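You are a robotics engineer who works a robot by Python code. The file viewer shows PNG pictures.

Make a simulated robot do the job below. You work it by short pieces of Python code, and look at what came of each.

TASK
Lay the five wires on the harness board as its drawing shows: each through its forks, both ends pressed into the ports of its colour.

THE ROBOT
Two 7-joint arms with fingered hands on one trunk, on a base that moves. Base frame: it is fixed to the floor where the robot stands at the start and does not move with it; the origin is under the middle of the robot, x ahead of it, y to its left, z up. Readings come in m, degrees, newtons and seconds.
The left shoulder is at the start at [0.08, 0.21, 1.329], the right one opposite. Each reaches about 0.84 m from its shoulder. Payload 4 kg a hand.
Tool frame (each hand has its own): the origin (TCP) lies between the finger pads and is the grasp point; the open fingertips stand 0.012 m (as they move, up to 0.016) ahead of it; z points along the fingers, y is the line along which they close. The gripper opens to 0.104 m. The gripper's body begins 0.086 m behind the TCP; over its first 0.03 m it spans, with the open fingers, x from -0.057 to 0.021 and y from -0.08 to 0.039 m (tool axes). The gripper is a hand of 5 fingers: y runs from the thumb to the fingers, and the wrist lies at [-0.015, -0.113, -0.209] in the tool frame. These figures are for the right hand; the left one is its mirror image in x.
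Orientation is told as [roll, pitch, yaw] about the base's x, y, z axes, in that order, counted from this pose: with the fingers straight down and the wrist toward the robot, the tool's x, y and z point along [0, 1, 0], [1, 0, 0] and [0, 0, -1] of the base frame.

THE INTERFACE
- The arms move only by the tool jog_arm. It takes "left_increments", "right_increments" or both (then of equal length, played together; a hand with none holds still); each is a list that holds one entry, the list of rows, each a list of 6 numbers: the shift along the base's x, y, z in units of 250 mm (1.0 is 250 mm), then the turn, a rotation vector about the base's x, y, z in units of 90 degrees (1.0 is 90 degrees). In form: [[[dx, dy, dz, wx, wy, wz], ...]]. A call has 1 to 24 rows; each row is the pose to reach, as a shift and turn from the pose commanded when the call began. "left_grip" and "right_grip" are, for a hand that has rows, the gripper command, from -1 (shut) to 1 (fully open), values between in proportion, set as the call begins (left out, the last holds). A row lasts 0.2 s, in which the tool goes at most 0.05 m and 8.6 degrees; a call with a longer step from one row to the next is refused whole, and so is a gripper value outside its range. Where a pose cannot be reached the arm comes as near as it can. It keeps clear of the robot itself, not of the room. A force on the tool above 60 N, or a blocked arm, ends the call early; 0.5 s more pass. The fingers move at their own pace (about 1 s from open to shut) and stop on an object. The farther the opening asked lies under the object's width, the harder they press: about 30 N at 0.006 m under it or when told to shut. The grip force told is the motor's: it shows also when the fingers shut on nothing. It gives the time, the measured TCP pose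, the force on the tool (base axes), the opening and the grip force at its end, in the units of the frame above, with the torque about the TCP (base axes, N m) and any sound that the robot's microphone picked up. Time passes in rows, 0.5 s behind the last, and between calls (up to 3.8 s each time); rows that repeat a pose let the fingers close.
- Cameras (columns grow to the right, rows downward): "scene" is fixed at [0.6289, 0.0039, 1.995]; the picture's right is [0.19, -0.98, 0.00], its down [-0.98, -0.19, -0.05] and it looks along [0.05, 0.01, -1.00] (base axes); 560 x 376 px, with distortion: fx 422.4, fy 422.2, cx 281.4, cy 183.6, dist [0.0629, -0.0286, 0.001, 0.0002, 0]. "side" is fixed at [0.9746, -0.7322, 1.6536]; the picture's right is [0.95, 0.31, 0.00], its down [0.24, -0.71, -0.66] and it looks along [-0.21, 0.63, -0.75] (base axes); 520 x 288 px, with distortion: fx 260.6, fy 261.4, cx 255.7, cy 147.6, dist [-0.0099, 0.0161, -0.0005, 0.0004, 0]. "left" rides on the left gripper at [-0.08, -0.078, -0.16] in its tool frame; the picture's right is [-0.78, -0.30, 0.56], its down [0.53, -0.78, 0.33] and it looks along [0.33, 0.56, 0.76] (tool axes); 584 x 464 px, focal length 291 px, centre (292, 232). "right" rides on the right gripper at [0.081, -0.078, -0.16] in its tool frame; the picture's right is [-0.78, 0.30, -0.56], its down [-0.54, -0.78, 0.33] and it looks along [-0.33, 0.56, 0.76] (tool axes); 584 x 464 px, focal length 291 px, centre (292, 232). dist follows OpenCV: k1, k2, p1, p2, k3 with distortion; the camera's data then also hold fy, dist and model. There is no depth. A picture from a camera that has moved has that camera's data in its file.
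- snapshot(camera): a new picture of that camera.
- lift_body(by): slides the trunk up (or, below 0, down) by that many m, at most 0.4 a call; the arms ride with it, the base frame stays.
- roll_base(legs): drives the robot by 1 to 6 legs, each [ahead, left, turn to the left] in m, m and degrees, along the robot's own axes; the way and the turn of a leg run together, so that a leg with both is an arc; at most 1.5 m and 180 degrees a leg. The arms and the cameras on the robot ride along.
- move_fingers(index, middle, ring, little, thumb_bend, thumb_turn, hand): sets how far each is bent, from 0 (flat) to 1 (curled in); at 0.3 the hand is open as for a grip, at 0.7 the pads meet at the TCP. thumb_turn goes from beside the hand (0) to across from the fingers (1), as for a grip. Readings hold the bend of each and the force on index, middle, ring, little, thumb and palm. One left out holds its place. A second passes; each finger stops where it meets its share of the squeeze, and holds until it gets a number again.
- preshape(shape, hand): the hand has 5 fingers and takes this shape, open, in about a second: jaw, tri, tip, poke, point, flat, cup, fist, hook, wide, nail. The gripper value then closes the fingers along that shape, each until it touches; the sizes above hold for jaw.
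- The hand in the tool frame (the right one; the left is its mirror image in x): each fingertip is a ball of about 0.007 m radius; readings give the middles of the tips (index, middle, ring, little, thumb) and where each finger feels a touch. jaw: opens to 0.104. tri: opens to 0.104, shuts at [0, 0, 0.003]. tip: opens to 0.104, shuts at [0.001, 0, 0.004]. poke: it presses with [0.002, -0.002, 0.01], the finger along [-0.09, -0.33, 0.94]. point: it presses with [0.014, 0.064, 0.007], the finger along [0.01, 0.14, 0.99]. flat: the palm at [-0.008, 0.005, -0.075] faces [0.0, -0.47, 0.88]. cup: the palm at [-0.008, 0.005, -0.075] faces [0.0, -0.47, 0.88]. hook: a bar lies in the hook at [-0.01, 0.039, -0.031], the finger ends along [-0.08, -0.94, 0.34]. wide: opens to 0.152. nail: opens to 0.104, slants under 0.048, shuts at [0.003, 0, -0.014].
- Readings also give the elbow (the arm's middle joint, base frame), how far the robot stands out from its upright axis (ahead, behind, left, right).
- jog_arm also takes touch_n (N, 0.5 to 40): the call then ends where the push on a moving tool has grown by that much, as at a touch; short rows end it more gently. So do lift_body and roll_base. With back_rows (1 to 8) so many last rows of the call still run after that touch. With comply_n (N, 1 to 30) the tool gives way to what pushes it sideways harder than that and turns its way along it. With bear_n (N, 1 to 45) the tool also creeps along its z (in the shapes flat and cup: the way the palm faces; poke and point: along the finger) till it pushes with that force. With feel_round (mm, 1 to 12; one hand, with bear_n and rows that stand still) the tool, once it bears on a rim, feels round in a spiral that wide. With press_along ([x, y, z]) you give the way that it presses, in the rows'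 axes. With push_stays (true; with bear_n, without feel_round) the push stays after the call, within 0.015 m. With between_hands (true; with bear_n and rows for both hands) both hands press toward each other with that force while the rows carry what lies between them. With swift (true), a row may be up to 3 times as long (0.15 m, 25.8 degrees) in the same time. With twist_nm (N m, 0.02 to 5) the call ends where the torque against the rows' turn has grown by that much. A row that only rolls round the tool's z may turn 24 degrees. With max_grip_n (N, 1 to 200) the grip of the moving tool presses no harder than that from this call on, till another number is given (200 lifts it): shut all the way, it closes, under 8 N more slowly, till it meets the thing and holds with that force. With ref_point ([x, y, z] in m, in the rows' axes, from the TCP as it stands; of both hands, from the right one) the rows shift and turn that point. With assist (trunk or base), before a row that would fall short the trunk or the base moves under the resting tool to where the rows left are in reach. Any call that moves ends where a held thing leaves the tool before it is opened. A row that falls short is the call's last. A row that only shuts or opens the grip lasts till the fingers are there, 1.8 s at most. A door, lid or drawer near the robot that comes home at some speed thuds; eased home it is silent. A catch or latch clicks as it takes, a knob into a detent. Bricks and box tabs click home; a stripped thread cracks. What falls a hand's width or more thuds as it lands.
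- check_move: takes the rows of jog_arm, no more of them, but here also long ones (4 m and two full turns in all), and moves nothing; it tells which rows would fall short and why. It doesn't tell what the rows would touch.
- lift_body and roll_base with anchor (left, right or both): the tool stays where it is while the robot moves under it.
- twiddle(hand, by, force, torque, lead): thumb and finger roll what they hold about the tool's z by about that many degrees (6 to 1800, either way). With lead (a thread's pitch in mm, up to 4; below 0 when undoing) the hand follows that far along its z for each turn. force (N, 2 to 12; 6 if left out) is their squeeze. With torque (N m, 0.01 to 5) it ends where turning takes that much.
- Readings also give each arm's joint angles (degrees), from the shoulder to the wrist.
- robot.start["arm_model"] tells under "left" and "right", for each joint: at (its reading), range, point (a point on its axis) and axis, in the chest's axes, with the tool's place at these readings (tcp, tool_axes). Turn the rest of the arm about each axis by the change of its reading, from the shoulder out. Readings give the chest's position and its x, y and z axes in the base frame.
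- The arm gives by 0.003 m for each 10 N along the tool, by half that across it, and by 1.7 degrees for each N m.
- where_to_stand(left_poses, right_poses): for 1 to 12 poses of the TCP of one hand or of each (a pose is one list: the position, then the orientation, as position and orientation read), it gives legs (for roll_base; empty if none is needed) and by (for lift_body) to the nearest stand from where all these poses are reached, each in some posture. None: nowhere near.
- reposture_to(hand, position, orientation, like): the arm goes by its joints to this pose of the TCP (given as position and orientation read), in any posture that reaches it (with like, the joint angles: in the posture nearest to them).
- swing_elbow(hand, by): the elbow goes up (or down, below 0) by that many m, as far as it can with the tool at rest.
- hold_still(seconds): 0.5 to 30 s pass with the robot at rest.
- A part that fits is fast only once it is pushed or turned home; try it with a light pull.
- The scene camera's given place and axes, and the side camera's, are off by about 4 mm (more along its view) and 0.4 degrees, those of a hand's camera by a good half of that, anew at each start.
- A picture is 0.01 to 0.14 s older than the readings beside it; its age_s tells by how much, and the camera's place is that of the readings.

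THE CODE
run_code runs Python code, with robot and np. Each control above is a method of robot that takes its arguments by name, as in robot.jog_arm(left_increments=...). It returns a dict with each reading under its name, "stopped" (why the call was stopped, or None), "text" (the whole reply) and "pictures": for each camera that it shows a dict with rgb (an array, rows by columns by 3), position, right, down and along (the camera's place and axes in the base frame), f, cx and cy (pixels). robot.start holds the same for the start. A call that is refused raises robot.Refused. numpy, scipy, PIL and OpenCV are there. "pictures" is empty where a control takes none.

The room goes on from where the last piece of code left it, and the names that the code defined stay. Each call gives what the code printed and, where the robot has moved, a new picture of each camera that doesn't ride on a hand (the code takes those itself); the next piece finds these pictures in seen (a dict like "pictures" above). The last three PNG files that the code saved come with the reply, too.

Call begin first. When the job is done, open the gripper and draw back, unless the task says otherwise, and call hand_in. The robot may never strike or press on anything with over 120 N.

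Request:
begin()

```text
The code runs in /workdir/runs/start0.
clock: 0.0
left_position: [0.4359, 0.2252, 1.1171]
left_orientation: [0.0, 0.1, 0.0]
left_contact_force: [0.5, 0.0, 0.4]
left_torque: [0.0, 0.01, -0.01]
left_opening: 0.1037
left_grasp_force: 0.2
left_shape: jaw
left_bend: [0.3, 0.3, 0.3, 0.3, 0.3, 0.97]
left_finger forces: [0.0, 0.1, 0.1, 0.0, 0.0, 0.0]
left_fingertips: [[-0.0053, 0.0578, 0.003], [0.0109, 0.059, 0.004], [0.0286, 0.0599, -0.0002], [0.0432, 0.0574, -0.0186], [0.0001, -0.0592, 0.002]]
left_joint angles: [9.7, 27.1, -3.0, 125.1, 5.9, -115.2, -2.3]
left_elbow: [0.1969, 0.23, 1.0541]
right_position: [0.469, -0.15, 1.0926]
right_orientation: [0.0, 0.1, -0.1]
right_contact_force: [-0.4, 0.5, -0.1]
right_torque: [0.0, 0.0, -0.02]
right_opening: 0.1036
right_grasp_force: 0.1
right_shape: jaw
right_bend: [0.3, 0.3, 0.3, 0.3, 0.3, 0.97]
right_finger forces: [0.0, 0.1, 0.0, 0.1, 0.1, 0.1]
right_fingertips: [[0.0059, 0.057, 0.0029], [-0.0113, 0.0588, 0.0044], [-0.0271, 0.0591, -0.0004], [-0.0424, 0.0576, -0.0197], [0.0, -0.0593, 0.0016]]
right_joint angles: [4.1, 26.8, -15.6, 117.2, -0.4, -106.7, 12.0]
right_elbow: [0.1992, -0.2243, 1.0533]
trunk travel left (down, up): [-0.704, 0.136]
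robot x, y, heading: [-0.0, -0.0013, -0.1]
stands out: [0.546, 0.27, 0.287, 0.279]
chest position: [0.0028, -0.0003, 1.3292]
chest axes: [[1.0, 0.0, -0.0022], [0.0, 1.0, -0.0002], [0.0022, 0.0002, 1.0]]
at 0 s; pictures: scene, side
```

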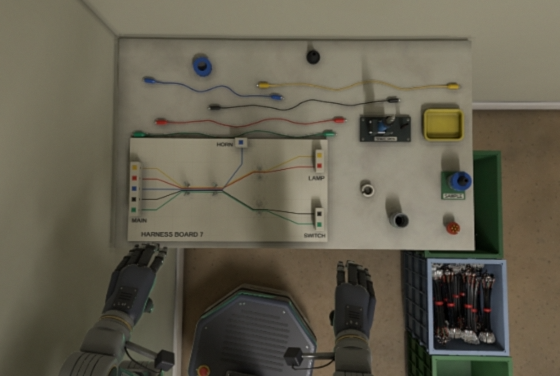

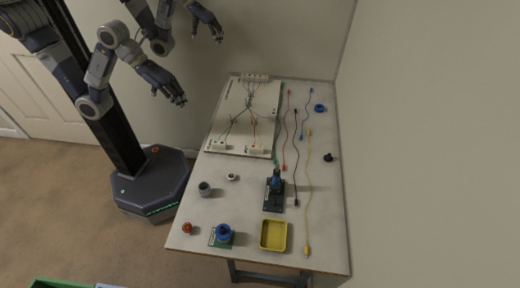

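```python
import numpy as np, cv2
from PIL import Image
print(robot.start.keys())
print(robot.start['arm_model'])
print(robot.start['text'] if 'text' in robot.start else '')
P=robot.start['pictures']
for k,v in P.items(): print(k,{a:b for a,b in v.items() if a!='rgb'})
im=P['scene']['rgb']
Image.fromarray(im[30:260,100:490]).resize((1560,920),Image.BICUBIC).save('a.png')
im=P['side']['rgb']
Image.fromarray(im[60:288,150:370]).resize((1100,1140),Image.BICUBIC).save('b.png')
l=robot.snapshot(camera='left'); r=robot.snapshot(camera='right')
print(l.keys())
Image.fromarray(np.hstack([l['pictures']['left']['rgb'],r['pictures']['right']['rgb']])).save('c.png')
```

```text
dict_keys(['stopped', 'text', 'clock', 'left_position', 'left_orientation', 'left_contact_force', 'left_torque', 'left_opening', 'left_grasp_force', 'left_shape', 'left_bend', 'left_finger forces', 'left_fingertips', 'left_joint angles', 'left_elbow', 'right_position', 'right_orientation', 'right_contact_force', 'right_torque', 'right_opening', 'right_grasp_force', 'right_shape', 'right_bend', 'right_finger forces', 'right_fingertips', 'right_joint angles', 'right_elbow', 'trunk travel left (down, up)', 'robot x, y, heading', 'stands out', 'chest position', 'chest axes', 'pictures', 'arm_model'])
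{'left': {'at': [9.72, 27.12, -3.04, 125.13, 5.89, -115.17, -2.26], 'range': [[-107.0, 107.0], [-66.0, 124.0], [-147.0, 147.0], [2.0, 147.0], [-164.0, 164.0], [-115.0, 115.0], [-172.0, 172.0]], 'point': [[0.0769, 0.2098, 0.0703], [0.077, 0.2098, 0.0003], [0.1176, 0.2167, -0.0797], [0.1947, 0.231, -0.2756], [0.2217, 0.232, -0.1813], [0.3162, 0.2392, -0.0006], [0.3585, 0.2392, -0.0564]], 'axis': [[-0.0022, -0.0002, 1.0], [0.1688, -0.9857, 0.0002], [-0.4513, -0.0771, 0.889], [0.1221, -0.9922, -0.0241], [-0.4633, -0.0355, -0.8855], [0.0314, -0.9992, 0.0237], [-0.6044, -0.0001, 0.7966]], 'slides': [False, False, False, False, False, False, False], 'tcp': [0.4303, 0.2243, -0.2095], 'tool_axes': [[0.0, 1.0, 0.0002], [1.0, 0.0, 0.0033], [0.0033, 0.0002, -1.0]]}, 'right': {'at': [4.09, 26.85, -15.62, 117.15, -0.37, -106.72, 11.96], 'range': [[-107.0, 107.0], [-66.0, 124.0], [-147.0, 147.0], [2.0, 147.0], [-164.0, 164.0], [-115.0, 115.0], [-172.0, 172.0]], 'point': [[0.0769, -0.2102, 0.0702], [0.077, -0.2102, 0.0002], [0.1178, -0.2131, -0.08], [0.1953, -0.224, -0.2759], [0.2342, -0.2062, -0.1876], [0.3509, -0.1656, -0.0254], [0.3932, -0.1656, -0.0811]], 'axis': [[0.0022, 0.0002, -1.0], [-0.0713, -0.9975, -0.0003], [0.4524, -0.0321, -0.8912], [0.1707, -0.9778, 0.1218], [0.5724, 0.199, 0.7955], [0.1655, -0.9782, 0.1257], [0.6045, -0.0001, -0.7966]], 'slides': [False, False, False, False, False, False, False], 'tcp': [0.4651, -0.1506, -0.2342], 'tool_axes': [[-0.0003, 1.0, -0.0004], [1.0, 0.0003, 0.0033], [0.0033, -0.0004, -1.0]]}}
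clock: 0.0
left_position: [0.4359, 0.2252, 1.1171]
left_orientation: [0.0, 0.1, 0.0]
left_contact_force: [0.5, 0.0, 0.4]
left_torque: [0.0, 0.01, -0.01]
left_opening: 0.1037
left_grasp_force: 0.2
left_shape: jaw
left_bend: [0.3, 0.3, 0.3, 0.3, 0.3, 0.97]
left_finger forces: [0.0, 0.1, 0.1, 0.0, 0.0, 0.0]
left_fingertips: [[-0.0053, 0.0578, 0.003], [0.0109, 0.059, 0.004], [0.0286, 0.0599, -0.0002], [0.0432, 0.0574, -0.0186], [0.0001, -0.0592, 0.002]]
left_joint angles: [9.7, 27.1, -3.0, 125.1, 5.9, -115.2, -2.3]
left_elbow: [0.1969, 0.23, 1.0541]
right_position: [0.469, -0.15, 1.0926]
right_orientation: [0.0, 0.1, -0.1]
right_contact_force: [-0.4, 0.5, -0.1]
right_torque: [0.0, 0.0, -0.02]
right_opening: 0.1036
right_grasp_force: 0.1
right_shape: jaw
right_bend: [0.3, 0.3, 0.3, 0.3, 0.3, 0.97]
right_finger forces: [0.0, 0.1, 0.0, 0.1, 0.1, 0.1]
right_fingertips: [[0.0059, 0.057, 0.0029], [-0.0113, 0.0588, 0.0044], [-0.0271, 0.0591, -0.0004], [-0.0424, 0.0576, -0.0197], [0.0, -0.0593, 0.0016]]
right_joint angles: [4.1, 26.8, -15.6, 117.2, -0.4, -106.7, 12.0]
right_elbow: [0.1992, -0.2243, 1.0533]
trunk travel left (down, up): [-0.704, 0.136]
robot x, y, heading: [-0.0, -0.0013, -0.1]
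stands out: [0.546, 0.27, 0.287, 0.279]
chest position: [0.0028, -0.0003, 1.3292]
chest axes: [[1.0, 0.0, -0.0022], [0.0, 1.0, -0.0002], [0.0022, 0.0002, 1.0]]
scene {'position': array([0.6289, 0.0039, 1.995 ]), 'right': array([ 0.1866, -0.9824,  0.    ]), 'down': array([-0.9813, -0.1864, -0.0477]), 'along': array([ 0.0468,  0.0089, -0.9989]), 'f': 422.4, 'cx': 281.4, 'cy': 183.6, 'fy': 422.2, 'dist': array([ 0.0629, -0.0286,  0.001 ,  0.0002,  0.    ]), 'model': 'radial', 'age_s': 0.022}
right {'position': array([ 0.392 , -0.0685,  1.2524]), 'right': array([ 0.2968, -0.7764,  0.556 ]), 'down': array([-0.7782, -0.5341, -0.3304]), 'along': array([ 0.5534, -0.3346, -0.7627]), 'f': 291.1, 'cx': 292.0, 'cy': 232.0, 'age_s': 0.02}
left {'position': array([0.3575, 0.1444, 1.2772]), 'right': array([-0.2967, -0.7765, -0.556 ]), 'down': array([-0.7766,  0.535 , -0.3327]), 'along': array([ 0.5558,  0.3331, -0.7617]), 'f': 291.1, 'cx': 292.0, 'cy': 232.0, 'age_s': 0.043}
side {'position': array([ 0.9746, -0.7322,  1.6536]), 'right': array([0.9498, 0.3128, 0.    ]), 'down': array([ 0.2353, -0.7147, -0.6586]), 'along': array([-0.206 ,  0.6256, -0.7525]), 'f': 260.6, 'cx': 255.7, 'cy': 147.6, 'fy': 261.4, 'dist': array([-0.0099,  0.0161, -0.0005,  0.0004,  0.    ]), 'model': 'radial', 'age_s': 0.046}
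dict_keys(['stopped', 'text', 'taken', 'pictures'])
at 0 s; pictures: a.png, b.png, c.png
```

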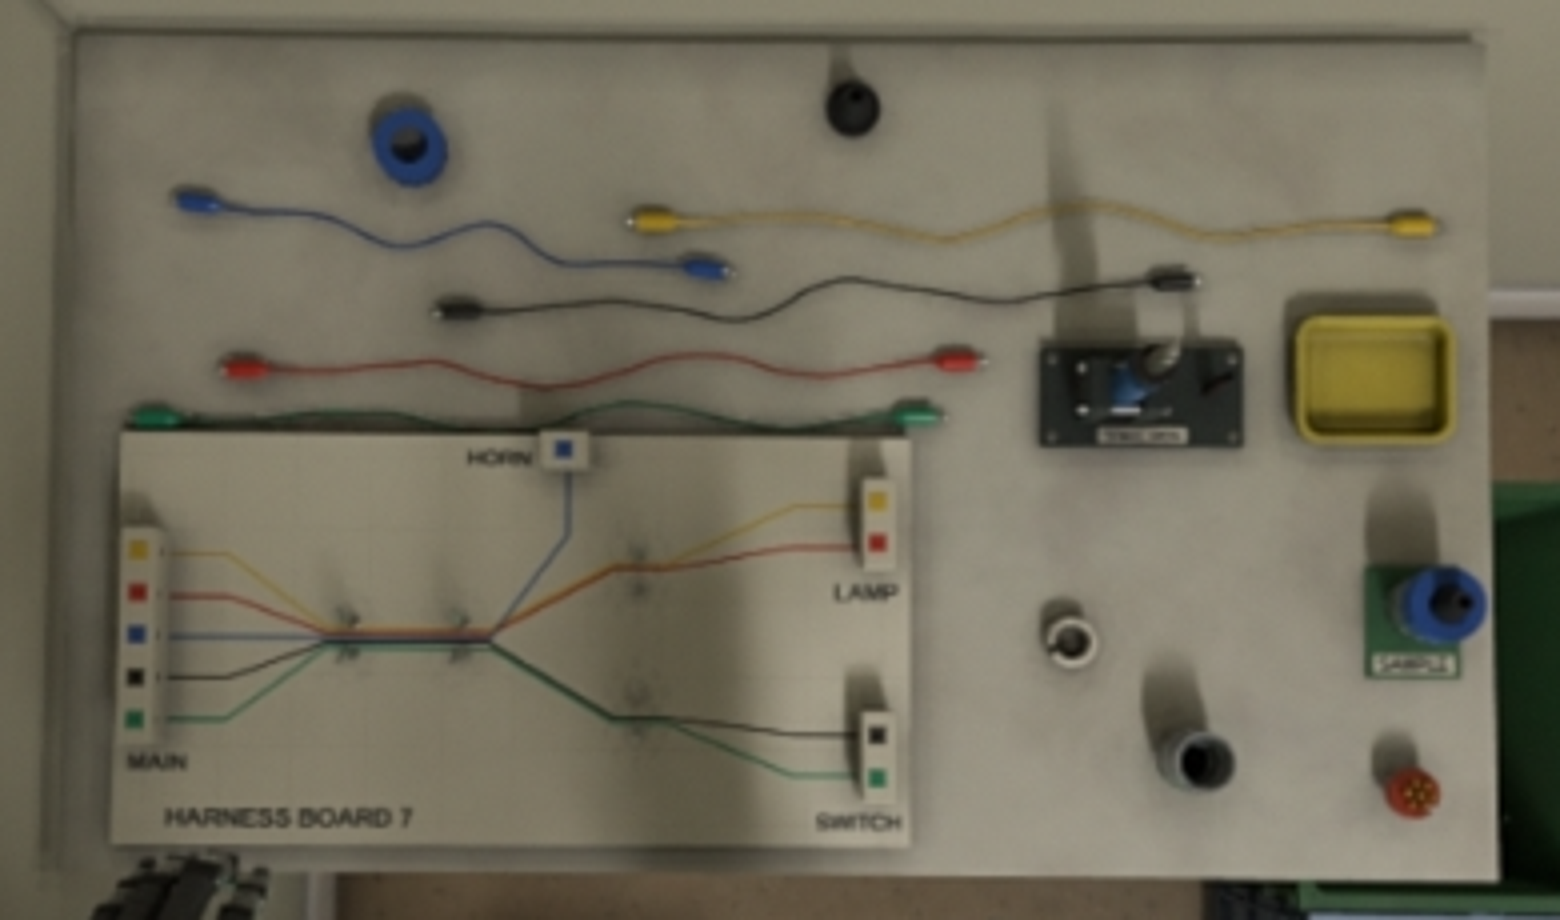

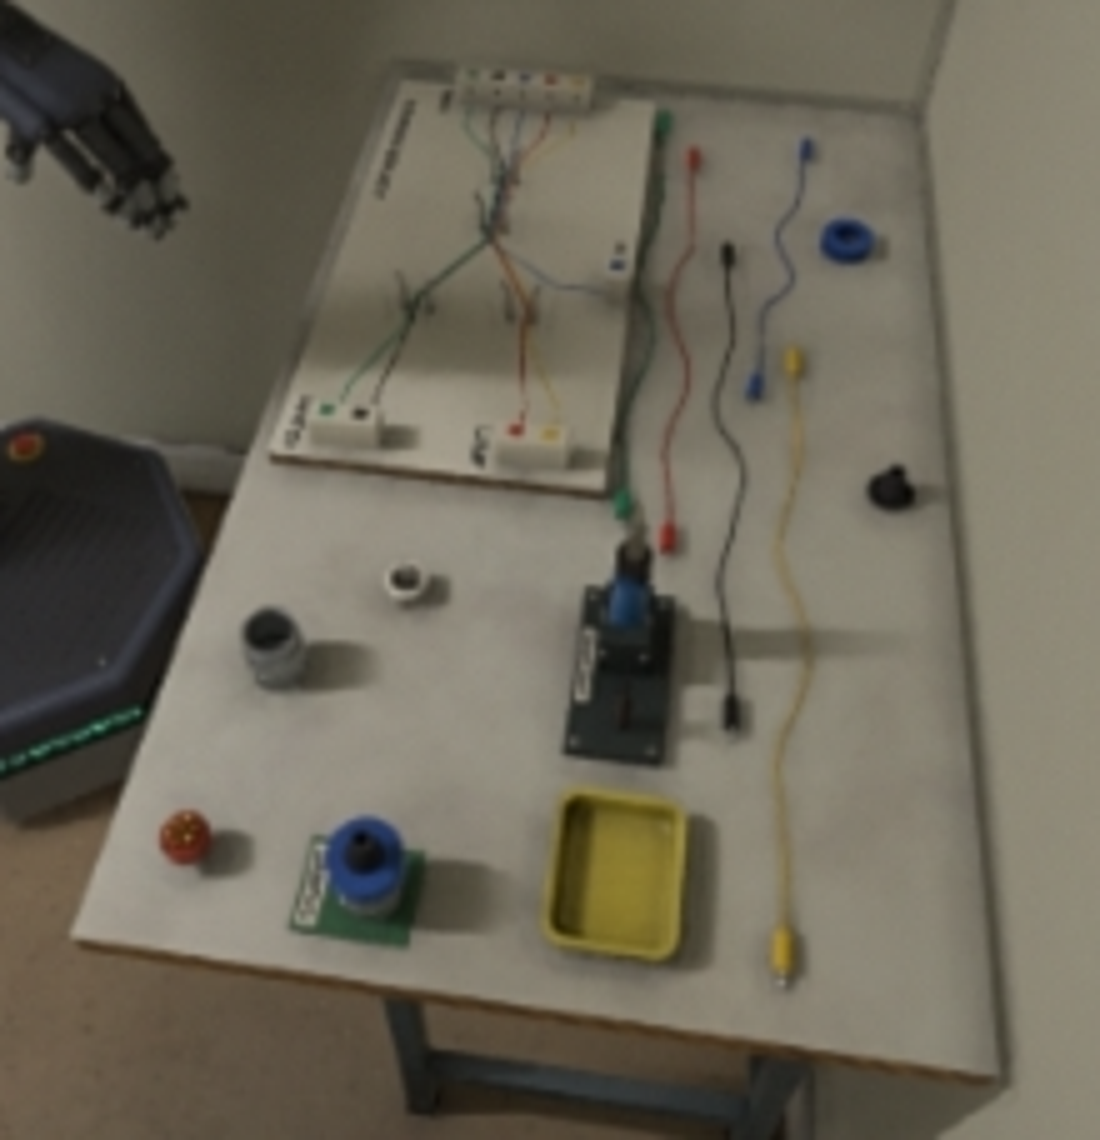

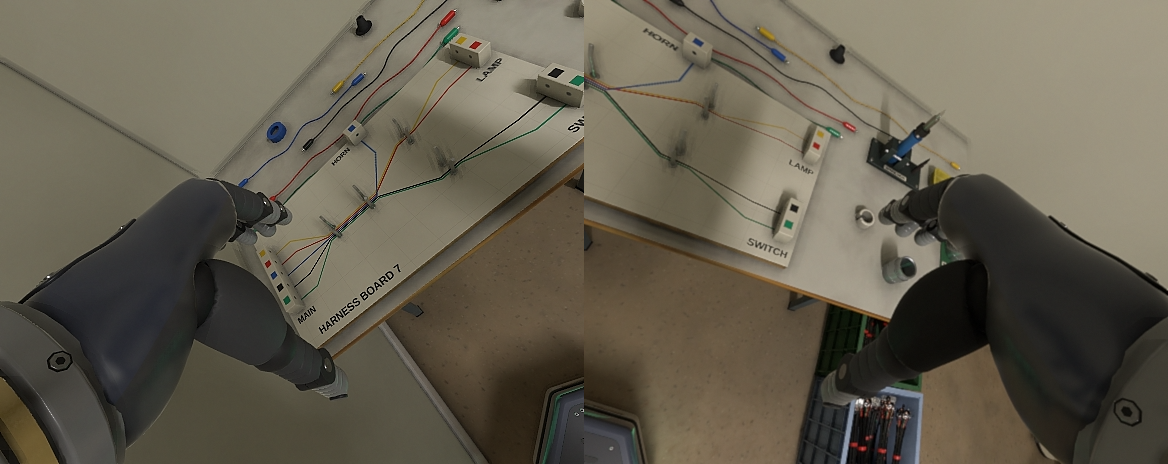

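```python
from scipy.spatial.transform import Rotation as Rot
np.set_printoptions(precision=4,suppress=True,linewidth=160)
def camR(c):
    R=np.array([c['right'],c['down'],c['along']],float)
    u,_,vt=np.linalg.svd(R); return u@vt
def Kof(c): return np.array([[c['f'],0,c['cx']],[0,c.get('fy',c['f']),c['cy']],[0,0,1.]])
def Dof(c): return np.array(c.get('dist',np.zeros(5)),float)
def proj(c,X):
    X=np.atleast_2d(np.array(X,float)); Y=(X-c['position'])@camR(c).T
    uv,_=cv2.projectPoints(Y,np.zeros(3),np.zeros(3),Kof(c),Dof(c)); return uv.reshape(-1,2)
def ray(c,uv):
    p=cv2.undistortPoints(np.array(uv,float).reshape(1,1,2),Kof(c),Dof(c)).ravel()
    d=camR(c).T@np.array([p[0],p[1],1]); return np.array(c['position'],float),d/np.linalg.norm(d)
def onz(c,uv,z):
    o,d=ray(c,uv); return o+d*(z-o[2])/d[2]
def tri(obs):
    A=np.zeros((3,3));b=np.zeros(3)
    for c,uv in obs:
        o,d=ray(c,uv); M=np.eye(3)-np.outer(d,d); w=1; A+=M; b+=M@o
    X=np.linalg.solve(A,b)
    return X,[np.round(proj(c,X)[0]-uv,1) for c,uv in obs]
def crop(c,box,s,name=None,grid=0):
    im=c['rgb'] if isinstance(c,dict) else c
    x0,y0,x1,y1=[int(v) for v in box]
    I=Image.fromarray(im).crop((x0,y0,x1,y1)).resize(((x1-x0)*s,(y1-y0)*s),Image.BICUBIC)
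    a=np.array(I)
    if grid:
        for x in range((x0//grid+1)*grid,x1,grid):
            X=int((x-x0+.5)*s); cv2.line(a,(X,0),(X,10),(255,255,0),1); cv2.putText(a,str(x),(X-12,22),0,.4,(255,255,0),1)
        for y in range((y0//grid+1)*grid,y1,grid):
            Y=int((y-y0+.5)*s); cv2.line(a,(0,Y),(10,Y),(255,255,0),1); cv2.putText(a,str(y),(12,Y+4),0,.4,(255,255,0),1)
    if name: Image.fromarray(a).save(name)
    return a
L0=l['pictures']['left'];R0=r['pictures']['right'];S0=P['scene'];D0=P['side']
crop(L0,(230,0,584,340),4,'a.png',20); crop(R0,(0,0,340,300),4,'b.png',20)
```

```text
at 0 s; pictures: a.png, b.png
```

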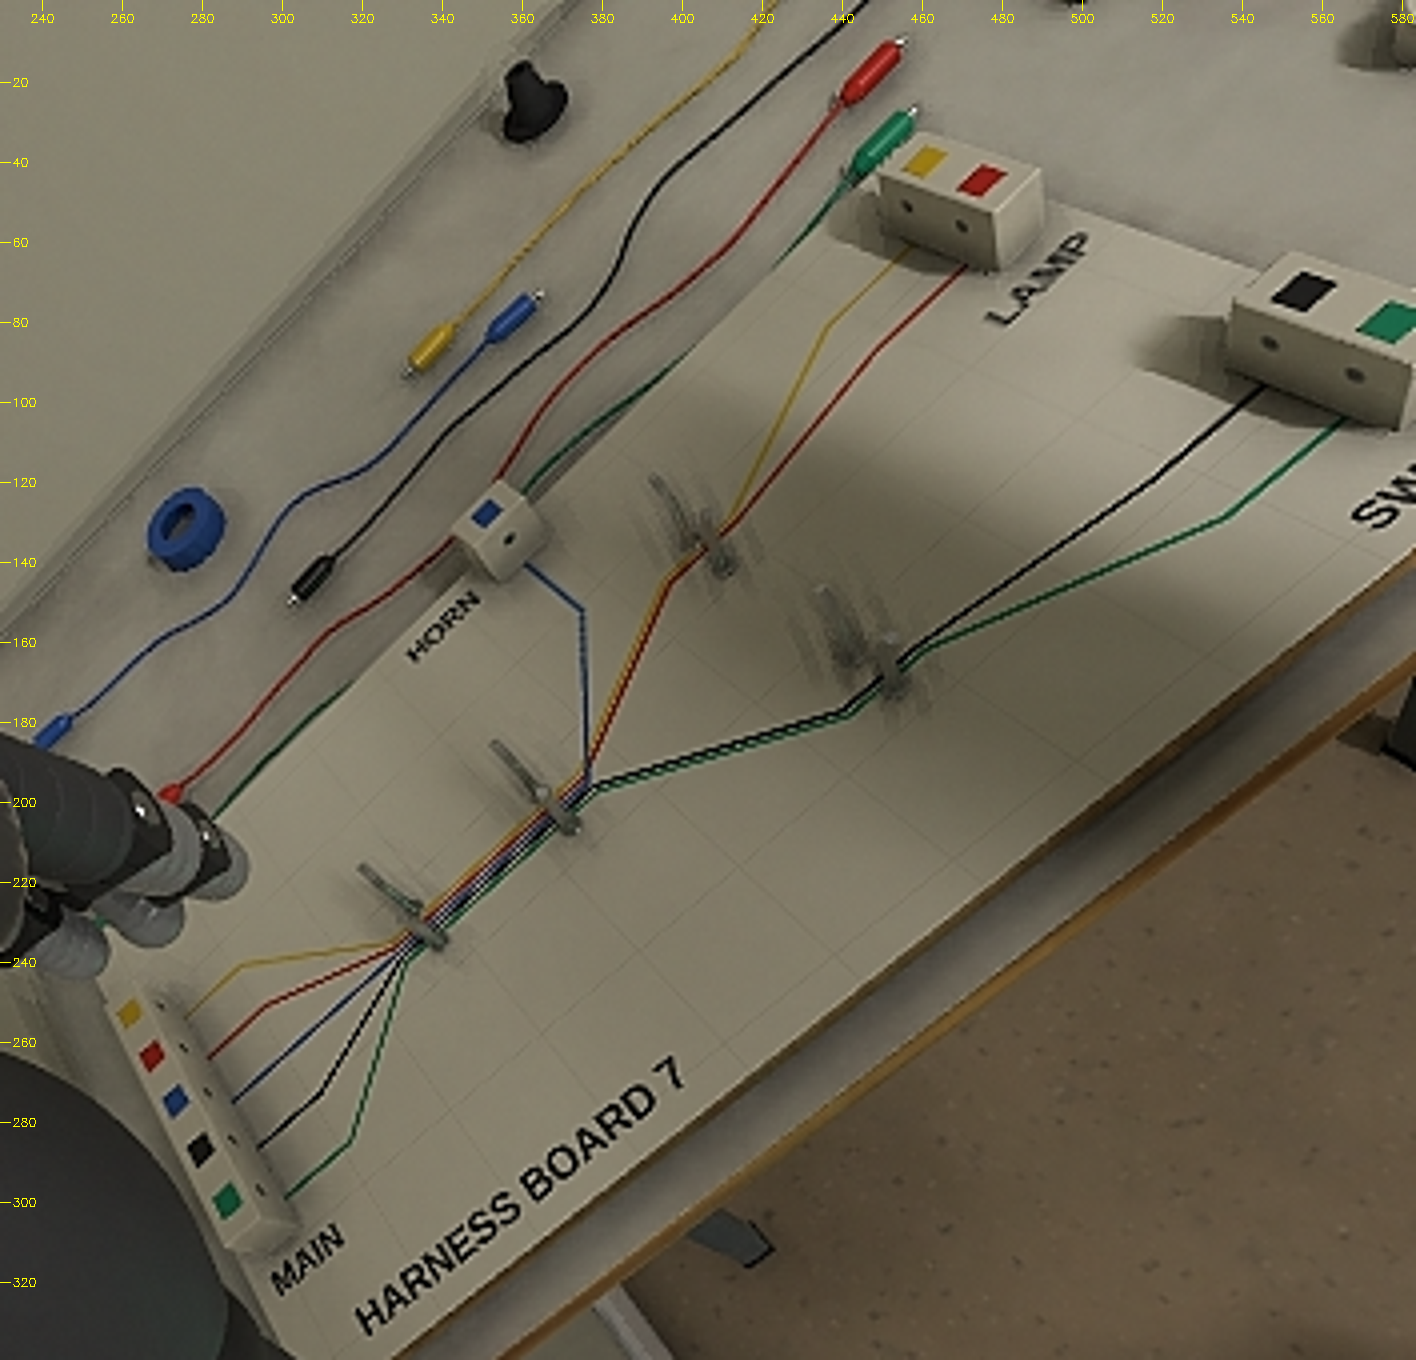

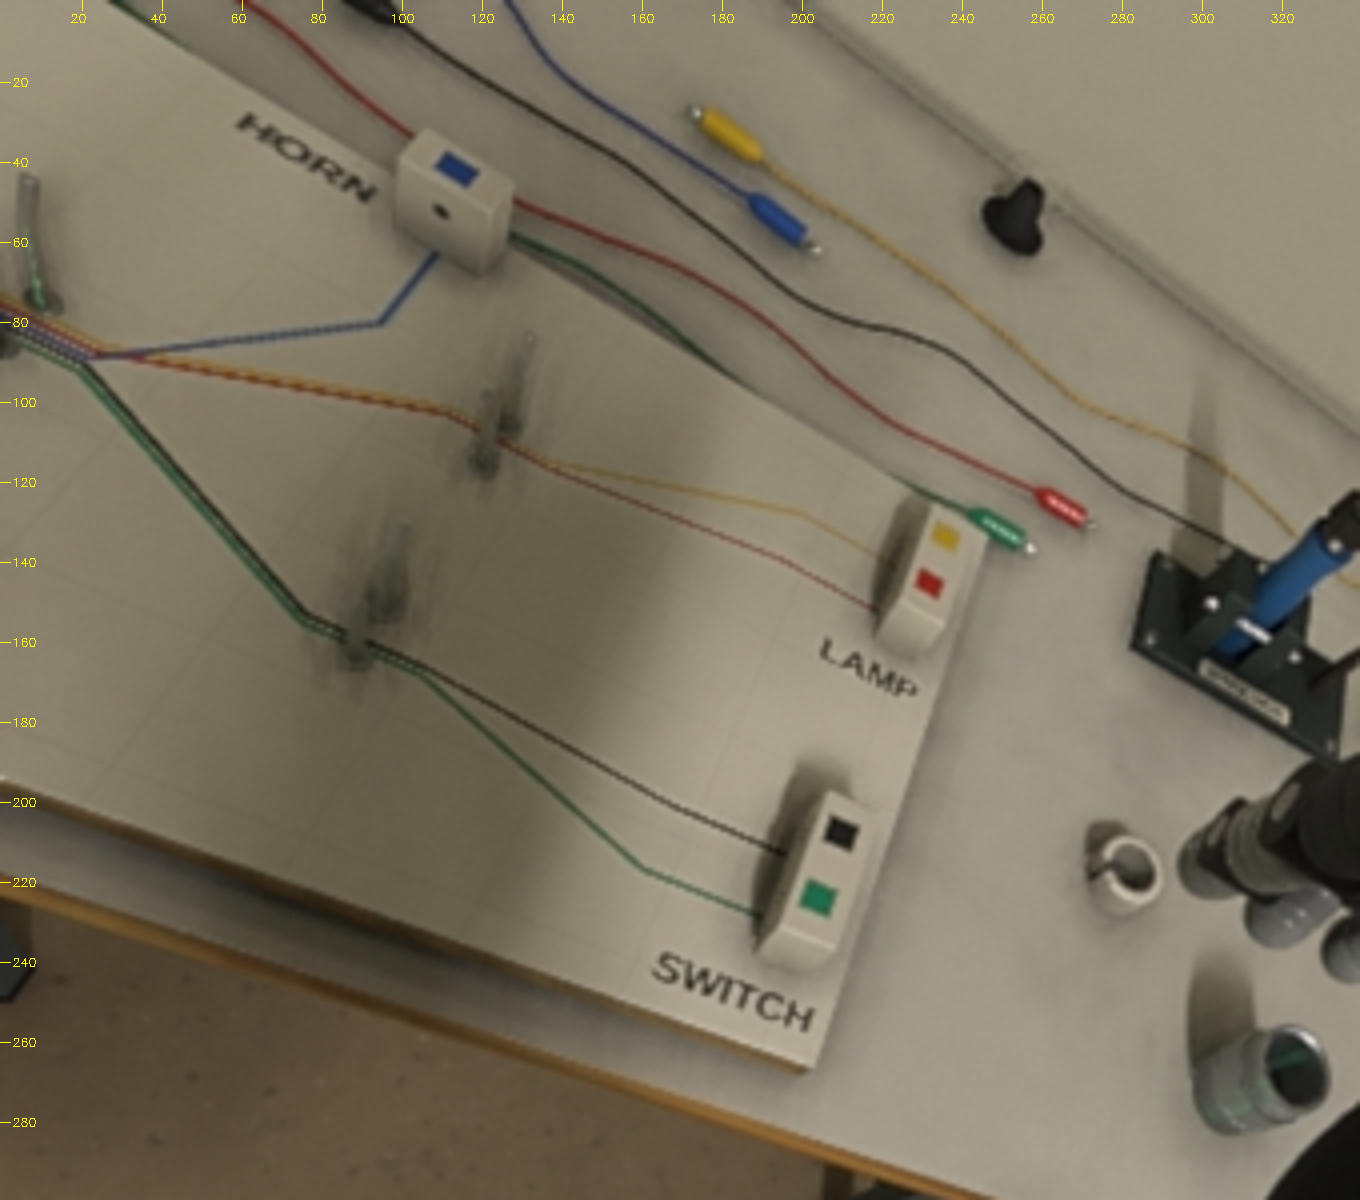

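```python
def pL(X,Y): return (230+X/4-.5,Y/4-.5)
def pR(X,Y): return (X/4-.5,Y/4-.5)
def pS(X,Y): return (100+X/4-.5,30+Y/4-.5)
def pD(X,Y): return (150+X/5-.5,60+Y/5-.5)
F={
'horn_sq':[(L0,pL(487,513)),(R0,pR(457,169)),(S0,pS(563,449)),(D0,pD(617,265))],
'lampY':[(L0,pL(925,160)),(R0,pR(945,536)),(S0,pS(877,501)),(D0,pD(550,434))],
'lampR':[(L0,pL(981,181)),(R0,pR(929,583)),(S0,pS(877,543)),(D0,pD(516,430))],
'swK':[(L0,pL(1303,291)),(R0,pR(841,832)),(S0,pS(877,736)),(D0,pD(360,412))],
'swG':[(L0,pL(1388,322)),(R0,pR(818,898)),(S0,pS(877,778)),(D0,pD(326,409))],
'mY':[(L0,pL(129,1013)),(S0,pS(139,550))],
'mR':[(L0,pL(152,1055)),(S0,pS(138,592)),(D0,pD(550,80))],
'mB':[(L0,pL(176,1101)),(S0,pS(136,634)),(D0,pD(524,78))],
'mK':[(L0,pL(200,1150)),(S0,pS(135,677)),(D0,pD(498,76))],
'mG':[(L0,pL(226,1201)),(S0,pS(135,719))],
'hornhole':[(L0,pL(509,539)),(R0,pR(441,211))],
'bluebend':[(L0,pL(582,610)),(R0,pR(381,322)),(S0,pS(568,538))],
'greenbend':[(L0,pL(1224,519)),(R0,pR(644,870)),(S0,pS(793,775))],
'yelbend':[(L0,pL(828,328)),(R0,pR(804,514)),(S0,pS(796,506))],
'blueplugR':[(L0,pL(513,317)),(R0,pR(779,220)),(S0,pS(706,268)),(D0,pD(755,386))],
'yelplugL':[(L0,pL(431,349)),(R0,pR(731,135)),(S0,pS(656,221)),(D0,pD(794,361))],
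'redplugR':[(L0,pL(872,72)),(R0,pR(1062,506)),(S0,pS(957,361)),(D0,pD(668,538))],
'grnplugR':[(L0,pL(882,143)),(R0,pR(1000,528)),(S0,pS(916,414)),(D0,pD(623,503))],
'f2far_top':[(L0,pL(496,744)),(R0,pR(28,178))],
'f2far_bot':[(L0,pL(549,803)),(R0,pR(42,303))],
'f3far_top':[(L0,pL(655,480)),(R0,pR(530,338))],
'f3far_bot':[(L0,pL(697,540)),(R0,pR(511,424))],
'f3near_bot':[(L0,pL(724,568)),(R0,pR(484,466))],
'f4far_top':[(L0,pL(822,592)),(R0,pR(403,527))],
'f4far_bot':[(L0,pL(851,658)),(R0,pR(388,608))],
'f4near_bot':[(L0,pL(895,686)),(R0,pR(356,658))],
}
for k,o in F.items():
    X,e=tri(o); print(k,X,e)
```

```text
horn_sq [0.7694 0.1395 0.8741] [array([-1.7,  1.6]), array([ 1.5, -0.2]), array([1. , 0.7]), array([ 0.1, -0.1])]
lampY [ 0.7739 -0.0717  0.874 ] [array([-1.3,  2.3]), array([ 1.3, -0.6]), array([0.7, 0.8]), array([ 0.2, -0.2])]
lampR [ 0.7465 -0.0765  0.8738] [array([-1.3,  2.1]), array([ 1.1, -0.7]), array([0.6, 0.7]), array([ 0.1, -0.1])]
swK [ 0.6207 -0.0991  0.8755] [array([-1.1,  2.1]), array([ 1.3, -1. ]), array([0.4, 0.6]), array([ 0.1, -0.1])]
swG [ 0.5935 -0.1041  0.8752] [array([-0.1,  2.2]), array([ 1.4, -1.3]), array([0.4, 0.6]), array([ 0.2, -0.1])]
mY [0.6536 0.4012 0.8711] [array([-1.7,  1.4]), array([ 1.7, -0.2])]
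mR [0.6249 0.3944 0.8751] [array([-2.5,  1.2]), array([1.7, 0.3]), array([0.1, 0.2])]
mB [0.5976 0.39   0.8746] [array([-2.7,  1.3]), array([1.8, 0.3]), array([0.1, 0.2])]
mK [0.5701 0.3852 0.8745] [array([-2.6,  1.3]), array([1.7, 0.1]), array([0. , 0.2])]
mG [0.5439 0.3813 0.8705] [array([-1.8,  1.6]), array([ 1.6, -0.3])]
hornhole [0.75   0.1343 0.8712] [array([0.3, 0.5]), array([ 0.3, -0.6])]
bluebend [0.7139 0.1291 0.8449] [array([-1.3,  1.3]), array([ 1.5, -0.4]), array([0.7, 0.6])]
greenbend [ 0.5836 -0.0509  0.8432] [array([-1. ,  1.8]), array([ 1.4, -1.4]), array([0.4, 0.7])]
yelbend [ 0.7651 -0.019   0.8406] [array([-1.1,  1.3]), array([ 1. , -0.4]), array([0.4, 0.5])]
blueplugR [0.916  0.0714 0.8329] [array([-1.4,  1.8]), array([ 1.5, -0.3]), array([0.8, 1.1]), array([ 0.2, -0.1])]
yelplugL [0.9424 0.1123 0.832 ] [array([-1.2,  1.2]), array([ 1.1, -0.2]), array([0.6, 0.9]), array([0.2, 0. ])]
redplugR [ 0.8848 -0.1113  0.8327] [array([-1.4,  2.3]), array([ 1.2, -0.4]), array([0.8, 1. ]), array([ 0.3, -0.2])]
grnplugR [ 0.8424 -0.0901  0.8336] [array([-1.3,  1.8]), array([ 0.9, -0.9]), array([0.7, 1.2]), array([0.3, 0. ])]
f2far_top [0.6415 0.1829 0.8962] [array([0.2, 0.3]), array([ 0.2, -0.4])]
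f2far_bot [0.6338 0.1812 0.8538] [array([-0.4, -0.5]), array([-0.4,  0.7])]
f3far_top [0.7077 0.0774 0.8917] [array([0.2, 0.3]), array([ 0.2, -0.4])]
f3far_bot [0.6988 0.0743 0.8569] [array([0.1, 0.1]), array([ 0.1, -0.1])]
f3near_bot [0.682  0.0725 0.8508] [array([0.5, 0.6]), array([ 0.4, -0.7])]
f4far_top [0.6171 0.0607 0.8912] [array([0.7, 0.8]), array([ 0.6, -1.1])]
f4far_bot [0.6117 0.06   0.852 ] [array([0.6, 0.7]), array([ 0.5, -0.9])]
f4near_bot [0.5903 0.0557 0.8532] [array([0.9, 1. ]), array([ 0.8, -1.3])]
at 0 s; pictures: none, as the robot has not moved
```

```python
import time
RREF=np.array([[0,1,0],[1,0,0],[0,0,-1.]]).T
def o2R(o): return Rot.from_euler('xyz',o,degrees=True).as_matrix()@RREF
def R2o(R): return Rot.from_matrix(R@RREF.T).as_euler('xyz',degrees=True)
ST=dict(robot.start)
def upd(r):
    for k,v in r.items():
        if k!='pictures': ST[k]=v
    if r.get('stopped'): print('STOPPED:',r['stopped'])
    return r
def pos(h): return np.array(ST[h+'_position'],float)
def ori(h): return o2R(ST[h+'_orientation'])
def snap(h):
    c=robot.snapshot(camera=h)['pictures'][h]; return c
for sh in ['tip','nail','tri']:
    r=upd(robot.preshape(shape=sh,hand='left'))
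    print(sh,r['left_bend'],r['left_fingertips'],r['left_opening'])
    r=upd(robot.jog_arm(left_increments=[[[0]*6]*5],left_grip=-0.75))
    print(sh,r['left_bend'],r['left_fingertips'],r['left_opening'])
    Image.fromarray(snap('left')['rgb']).save(sh+'.png')
print(r['text'])
```

```text
tip [0.31, 0.9, 0.93, 0.92, 0.3, 0.97] [[0.0005, 0.0578, 0.002], [0.0089, -0.004, -0.043], [0.0248, -0.007, -0.0519], [0.0373, -0.0081, -0.0549], [0.0001, -0.0592, 0.002]] 0.0982
tip [0.64, 0.93, 0.95, 0.96, 0.65, 1.0] [[-0.0004, 0.0132, 0.004], [0.0092, -0.0031, -0.0474], [0.0251, -0.0062, -0.055], [0.0363, -0.0081, -0.0622], [-0.0006, -0.0136, 0.0028]] 0.0131
nail [0.31, 0.93, 0.95, 0.96, 0.3, 0.97] [[0.0006, 0.0566, 0.0028], [0.0092, -0.0031, -0.0474], [0.0251, -0.0062, -0.055], [0.0363, -0.0081, -0.0622], [-0.0002, -0.0595, 0.0015]] 0.1025
nail [0.73, 0.93, 0.95, 0.96, 0.5, 1.0] [[-0.0019, 0.0141, -0.0135], [0.0099, -0.0038, -0.0474], [0.0251, -0.0062, -0.055], [0.0363, -0.0079, -0.0622], [-0.0032, -0.0143, -0.0145]] 0.0126
tri [0.33, 0.35, 0.95, 0.96, 0.34, 0.98] [[-0.0078, 0.0567, 0.0036], [0.0088, 0.0518, 0.0045], [0.0251, -0.0062, -0.055], [0.0363, -0.0079, -0.0622], [-0.0015, -0.057, 0.0024]] 0.0934
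tri [0.65, 0.65, 0.95, 0.96, 0.66, 1.0] [[-0.0076, 0.0126, 0.0042], [0.0092, 0.0137, 0.0045], [0.0251, -0.0062, -0.055], [0.0361, -0.0079, -0.0617], [0.0, -0.0151, 0.0024]] 0.0117
clock: 11.8
left_position: [0.4343, 0.2239, 1.118]
left_orientation: [0.0, 0.1, 0.0]
left_contact_force: [0.2, -0.3, 0.1]
left_mean force: [-0.01, 0.18, -0.02]
left_torque: [0.01, 0.0, 0.01]
left_opening: 0.0117
left_grasp_force: 0.1
left_shape: tri
left_bend: [0.65, 0.65, 0.95, 0.96, 0.66, 1.0]
left_finger forces: [0.0, 0.1, 0.2, 0.0, 0.0, 0.0]
left_fingertips: [[-0.0076, 0.0126, 0.0042], [0.0092, 0.0137, 0.0045], [0.0251, -0.0062, -0.055], [0.0361, -0.0079, -0.0617], [0.0, -0.0151, 0.0024]]
left_joint angles: [9.7, 27.2, -3.0, 125.3, 5.9, -115.4, -2.2]
left_elbow: [0.1958, 0.2301, 1.0504]
right_position: [0.4691, -0.15, 1.093]
right_orientation: [-0.1, 0.1, -0.1]
right_contact_force: [0.1, -1.0, 0.2]
right_mean force: [-0.01, 0.08, -0.06]
right_torque: [-0.03, -0.01, -0.01]
right_opening: 0.1036
right_grasp_force: 0.1
right_shape: jaw
right_bend: [0.3, 0.3, 0.3, 0.3, 0.3, 0.97]
right_finger forces: [0.0, 0.0, 0.0, 0.1, 0.0, 0.0]
right_fingertips: [[0.0059, 0.057, 0.0029], [-0.0113, 0.0588, 0.0044], [-0.0271, 0.0591, -0.0004], [-0.0424, 0.0576, -0.0197], [0.0, -0.0593, 0.0016]]
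right_joint angles: [4.1, 27.0, -15.6, 117.1, -0.3, -106.9, 12.0]
right_elbow: [0.1992, -0.2243, 1.0533]
left joints allow a turn about the tool's z of: [220.0, -210.0]
trunk travel left (down, up): [-0.704, 0.136]
robot x, y, heading: [-0.0, -0.0013, -0.1]
stands out: [0.546, 0.27, 0.287, 0.279]
chest position: [0.0027, -0.0003, 1.3292]
chest axes: [[1.0, 0.0, -0.0022], [0.0, 1.0, -0.0002], [0.0022, 0.0002, 1.0]]
at 12 s; pictures: scene, side, tip.png, nail.png, tri.png
```

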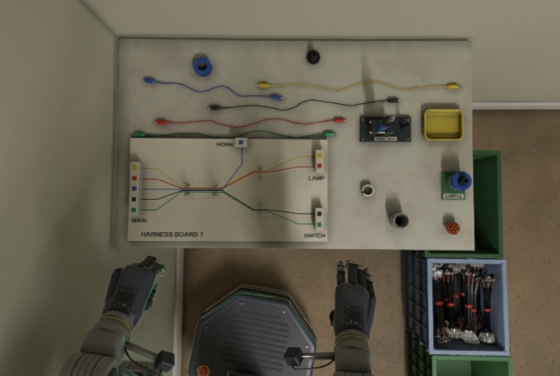

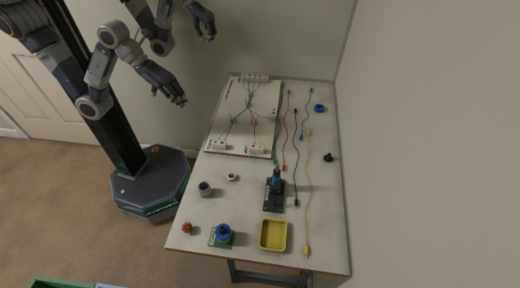

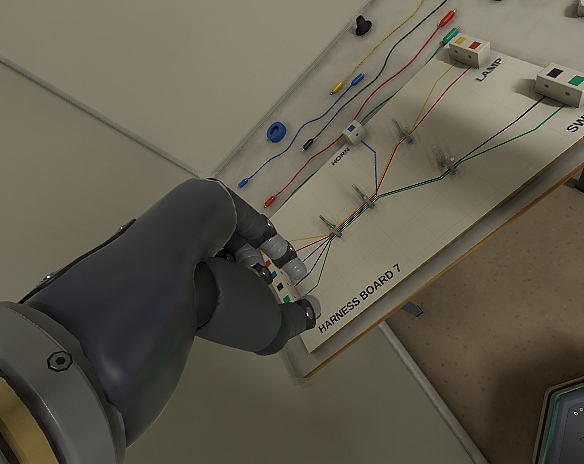

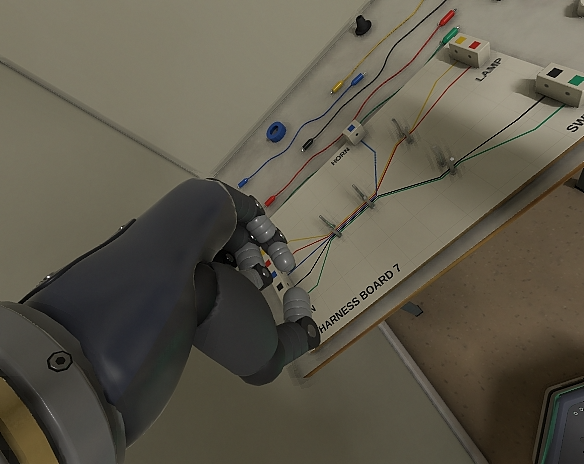

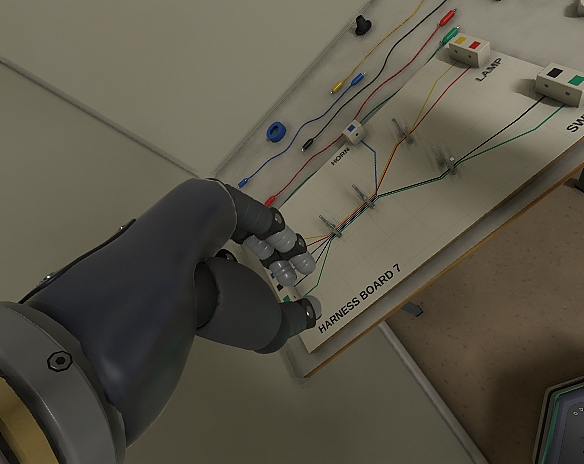

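```python
TH=np.radians(10.25)
def setframe(th):
    global TH,B
    TH=th; B=np.array([[np.cos(th),-np.sin(th),0],[np.sin(th),np.cos(th),0],[0,0,1]])
setframe(TH)
def W(p): return np.array(p,float)@B.T   # board axes -> base
def U(p): return np.array(p,float)@B     # base -> board axes
for uv in [(183,260),(181,370),(176,260),(174,370)]: print('floor',uv,U(onz(S0,uv,0)),U(onz(S0,uv,0.08)))
for uv in [pS(75,40),pS(60,860),pS(45,860),pS(1480,40),pS(1498,880),pS(112,842),pS(122,432),pS(910,440),pS(908,845)]: print('table',U(onz(S0,uv,0.828)))
for k,o in F.items(): print(k,U(tri(o)[0]))
for n,uv in dict(gL=(156,416),rL=(244,369),bL=(197,202),kL=(459,309),yL=(656,221),gR=(916,414),rR=(957,361),bR=(706,268),kR=(1170,279),yR=(1413,225)).items():
    print(n,U(onz(S0,pS(*uv),0.834)))
crop(S0,(90,200,330,376),5,'a.png',20)
for i in range(3):
    r=upd(robot.hold_still(seconds=0.5)); print(pos('left'),ST['left_orientation'],pos('right'),ST['robot x, y, heading'])
```

```text
floor (183, 260) [0.3541 0.3485 0.    ] [0.3647 0.3301 0.08  ]
floor (181, 370) [-0.1413  0.3438  0.    ] [-0.1108  0.3257  0.08  ]
floor (176, 260) [0.354  0.3809 0.    ] [0.3646 0.3613 0.08  ]
floor (174, 370) [-0.1413  0.3756  0.    ] [-0.1108  0.3562  0.08  ]
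table [1.0719 0.3485 0.828 ]
table [0.5056 0.3449 0.828 ]
table [0.5055 0.3549 0.828 ]
table [ 1.0795 -0.6244  0.828 ]
table [ 0.5012 -0.631   0.828 ]
table [0.5178 0.3104 0.828 ]
table [0.7991 0.3113 0.828 ]
table [ 0.799  -0.2331  0.828 ]
table [ 0.5194 -0.2326  0.828 ]
horn_sq [0.782  0.0004 0.8741]
lampY [ 0.7488 -0.2082  0.874 ]
lampR [ 0.721  -0.2082  0.8738]
swK [ 0.5932 -0.2079  0.8755]
swG [ 0.5655 -0.208   0.8752]
mY [0.7145 0.2785 0.8711]
mR [0.6851 0.2769 0.8751]
mB [0.6574 0.2775 0.8746]
mK [0.6296 0.2776 0.8745]
mG [0.603  0.2785 0.8705]
hornhole [ 0.7619 -0.0013  0.8712]
bluebend [ 0.7255 -0.      0.8449]
greenbend [ 0.5652 -0.154   0.8432]
yelbend [ 0.7495 -0.1548  0.8406]
blueplugR [ 0.9141 -0.0928  0.8329]
yelplugL [ 0.9473 -0.0572  0.832 ]
redplugR [ 0.8509 -0.2669  0.8327]
grnplugR [ 0.8129 -0.2386  0.8336]
f2far_top [0.6638 0.0658 0.8962]
f2far_bot [0.656  0.0656 0.8538]
f3far_top [ 0.7102 -0.0498  0.8917]
f3far_bot [ 0.7009 -0.0513  0.8569]
f3near_bot [ 0.684  -0.0501  0.8508]
f4far_top [ 0.618  -0.0501  0.8912]
f4far_bot [ 0.6126 -0.0498  0.852 ]
f4near_bot [ 0.5908 -0.0502  0.8532]
gL [0.8095 0.2863 0.834 ]
rL [0.8428 0.227  0.834 ]
bL [0.9584 0.2612 0.834 ]
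kL [0.8864 0.0801 0.834 ]
yL [ 0.9493 -0.0555  0.834 ]
gR [ 0.8162 -0.2365  0.834 ]
rR [ 0.8533 -0.2646  0.834 ]
bR [ 0.9168 -0.0905  0.834 ]
kR [ 0.911  -0.4109  0.834 ]
yR [ 0.9488 -0.5763  0.834 ]
[0.4343 0.2239 1.118 ] [0.0, 0.1, 0.0] [ 0.4691 -0.15    1.093 ] [-0.0, -0.0013, -0.1]
[0.4343 0.2239 1.118 ] [0.0, 0.1, 0.0] [ 0.4691 -0.15    1.093 ] [-0.0, -0.0013, -0.1]
[0.4343 0.2239 1.118 ] [0.0, 0.1, 0.0] [ 0.4691 -0.15    1.093 ] [-0.0, -0.0013, -0.1]
at 13 s; pictures: scene, side, a.png
```

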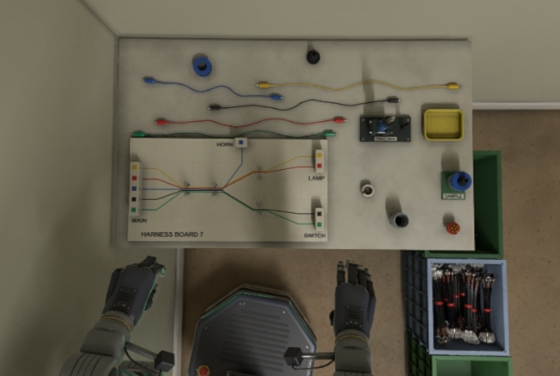

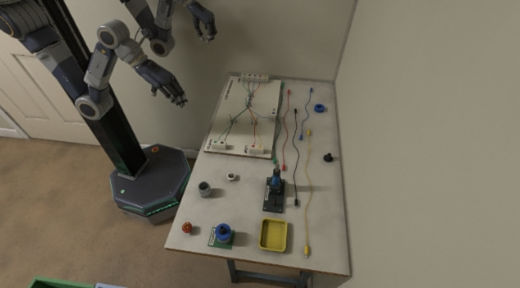

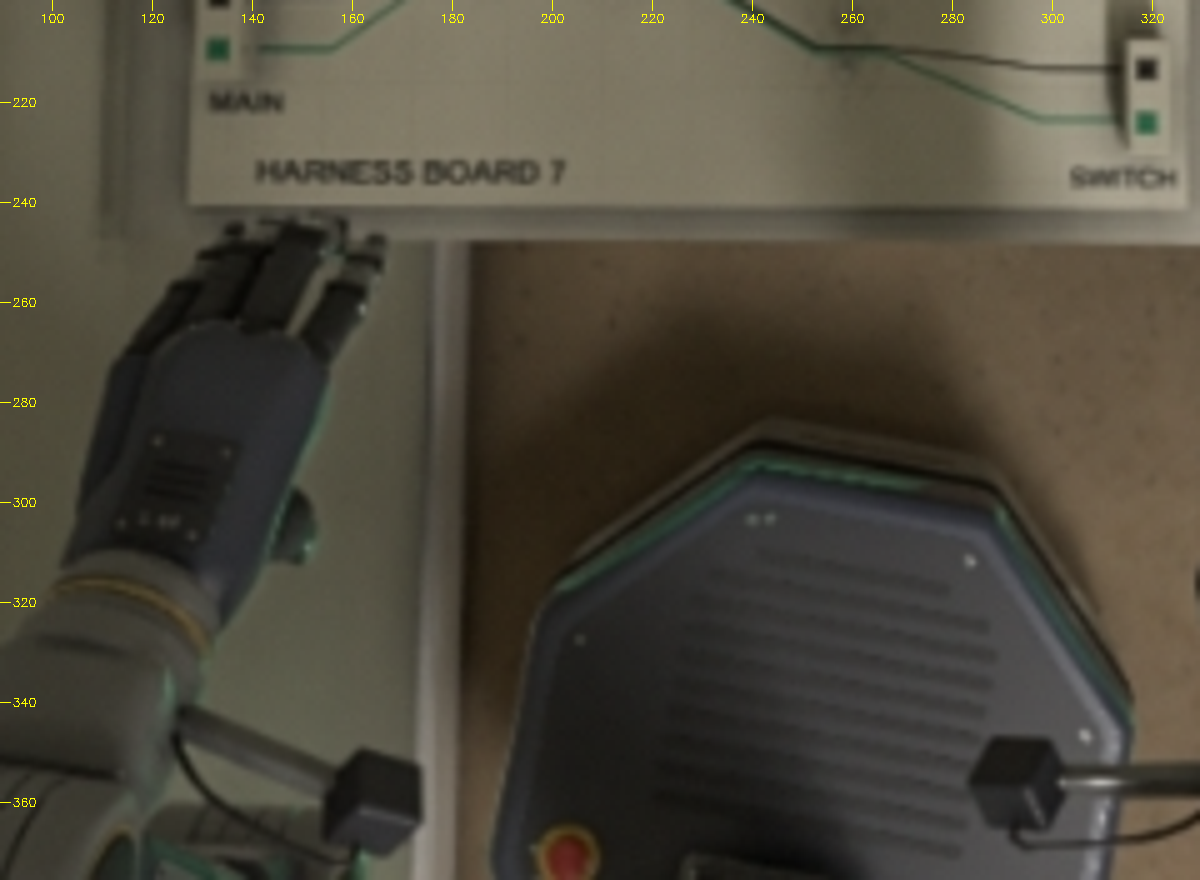

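```python
r=upd(robot.preshape(shape='tip',hand='left'))
r=upd(robot.preshape(shape='tip',hand='right'))
r=upd(robot.roll_base(legs=[[0,0,10.3],[0.25,-0.03,0]]))
print(r['text'])
print(U(pos('left')),U(pos('right')))
L1=snap('left');R1=snap('right')
Image.fromarray(np.hstack([L1['rgb'],R1['rgb']])).save('a.png')
```

```text
clock: 18.7
left_position: [0.6424, 0.3148, 1.1176]
left_orientation: [0.0, 0.0, 10.2]
left_contact_force: [-0.1, 0.9, -0.2]
left_torque: [-0.02, 0.02, 0.02]
left_opening: 0.0962
left_grasp_force: 0.0
left_shape: tip
left_bend: [0.31, 0.93, 0.95, 0.96, 0.35, 0.97]
left_finger forces: [0.0, 0.0, 0.0, 0.0, 0.0, 0.0]
left_fingertips: [[0.0003, 0.057, 0.0026], [0.0095, -0.0038, -0.047], [0.0251, -0.0062, -0.055], [0.0361, -0.0079, -0.0617], [0.0001, -0.059, 0.0004]]
left_joint angles: [9.7, 27.2, -3.1, 125.4, 5.9, -115.5, -2.2]
left_elbow: [0.4094, 0.2783, 1.0514]
right_position: [0.7453, -0.0484, 1.0928]
right_orientation: [0.1, 0.1, 10.2]
right_contact_force: [-0.3, -0.5, 0.0]
right_torque: [-0.01, -0.05, 0.0]
right_opening: 0.0978
right_grasp_force: 0.0
right_shape: tip
right_bend: [0.31, 0.93, 0.95, 0.96, 0.3, 0.97]
right_finger forces: [0.0, 0.0, 0.0, 0.1, 0.1, 0.0]
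right_fingertips: [[0.0003, 0.0582, 0.0019], [-0.0086, -0.0036, -0.0473], [-0.025, -0.0075, -0.0552], [-0.0366, -0.0085, -0.0617], [-0.0001, -0.06, 0.0014]]
right_joint angles: [4.1, 27.0, -15.6, 117.1, -0.3, -106.9, 12.0]
right_elbow: [0.4907, -0.1693, 1.0554]
trunk travel left (down, up): [-0.704, 0.136]
robot x, y, heading: [0.2535, 0.0157, 10.2]
stands out: [0.537, 0.27, 0.287, 0.279]
chest position: [0.2587, 0.016, 1.3293]
chest axes: [[0.9843, 0.1766, -0.0025], [-0.1766, 0.9843, -0.0001], [0.0024, 0.0006, 1.0]]
[0.6882 0.1955 1.1176] [ 0.7248 -0.1802  1.0928]
at 19 s; pictures: scene, side, a.png
```

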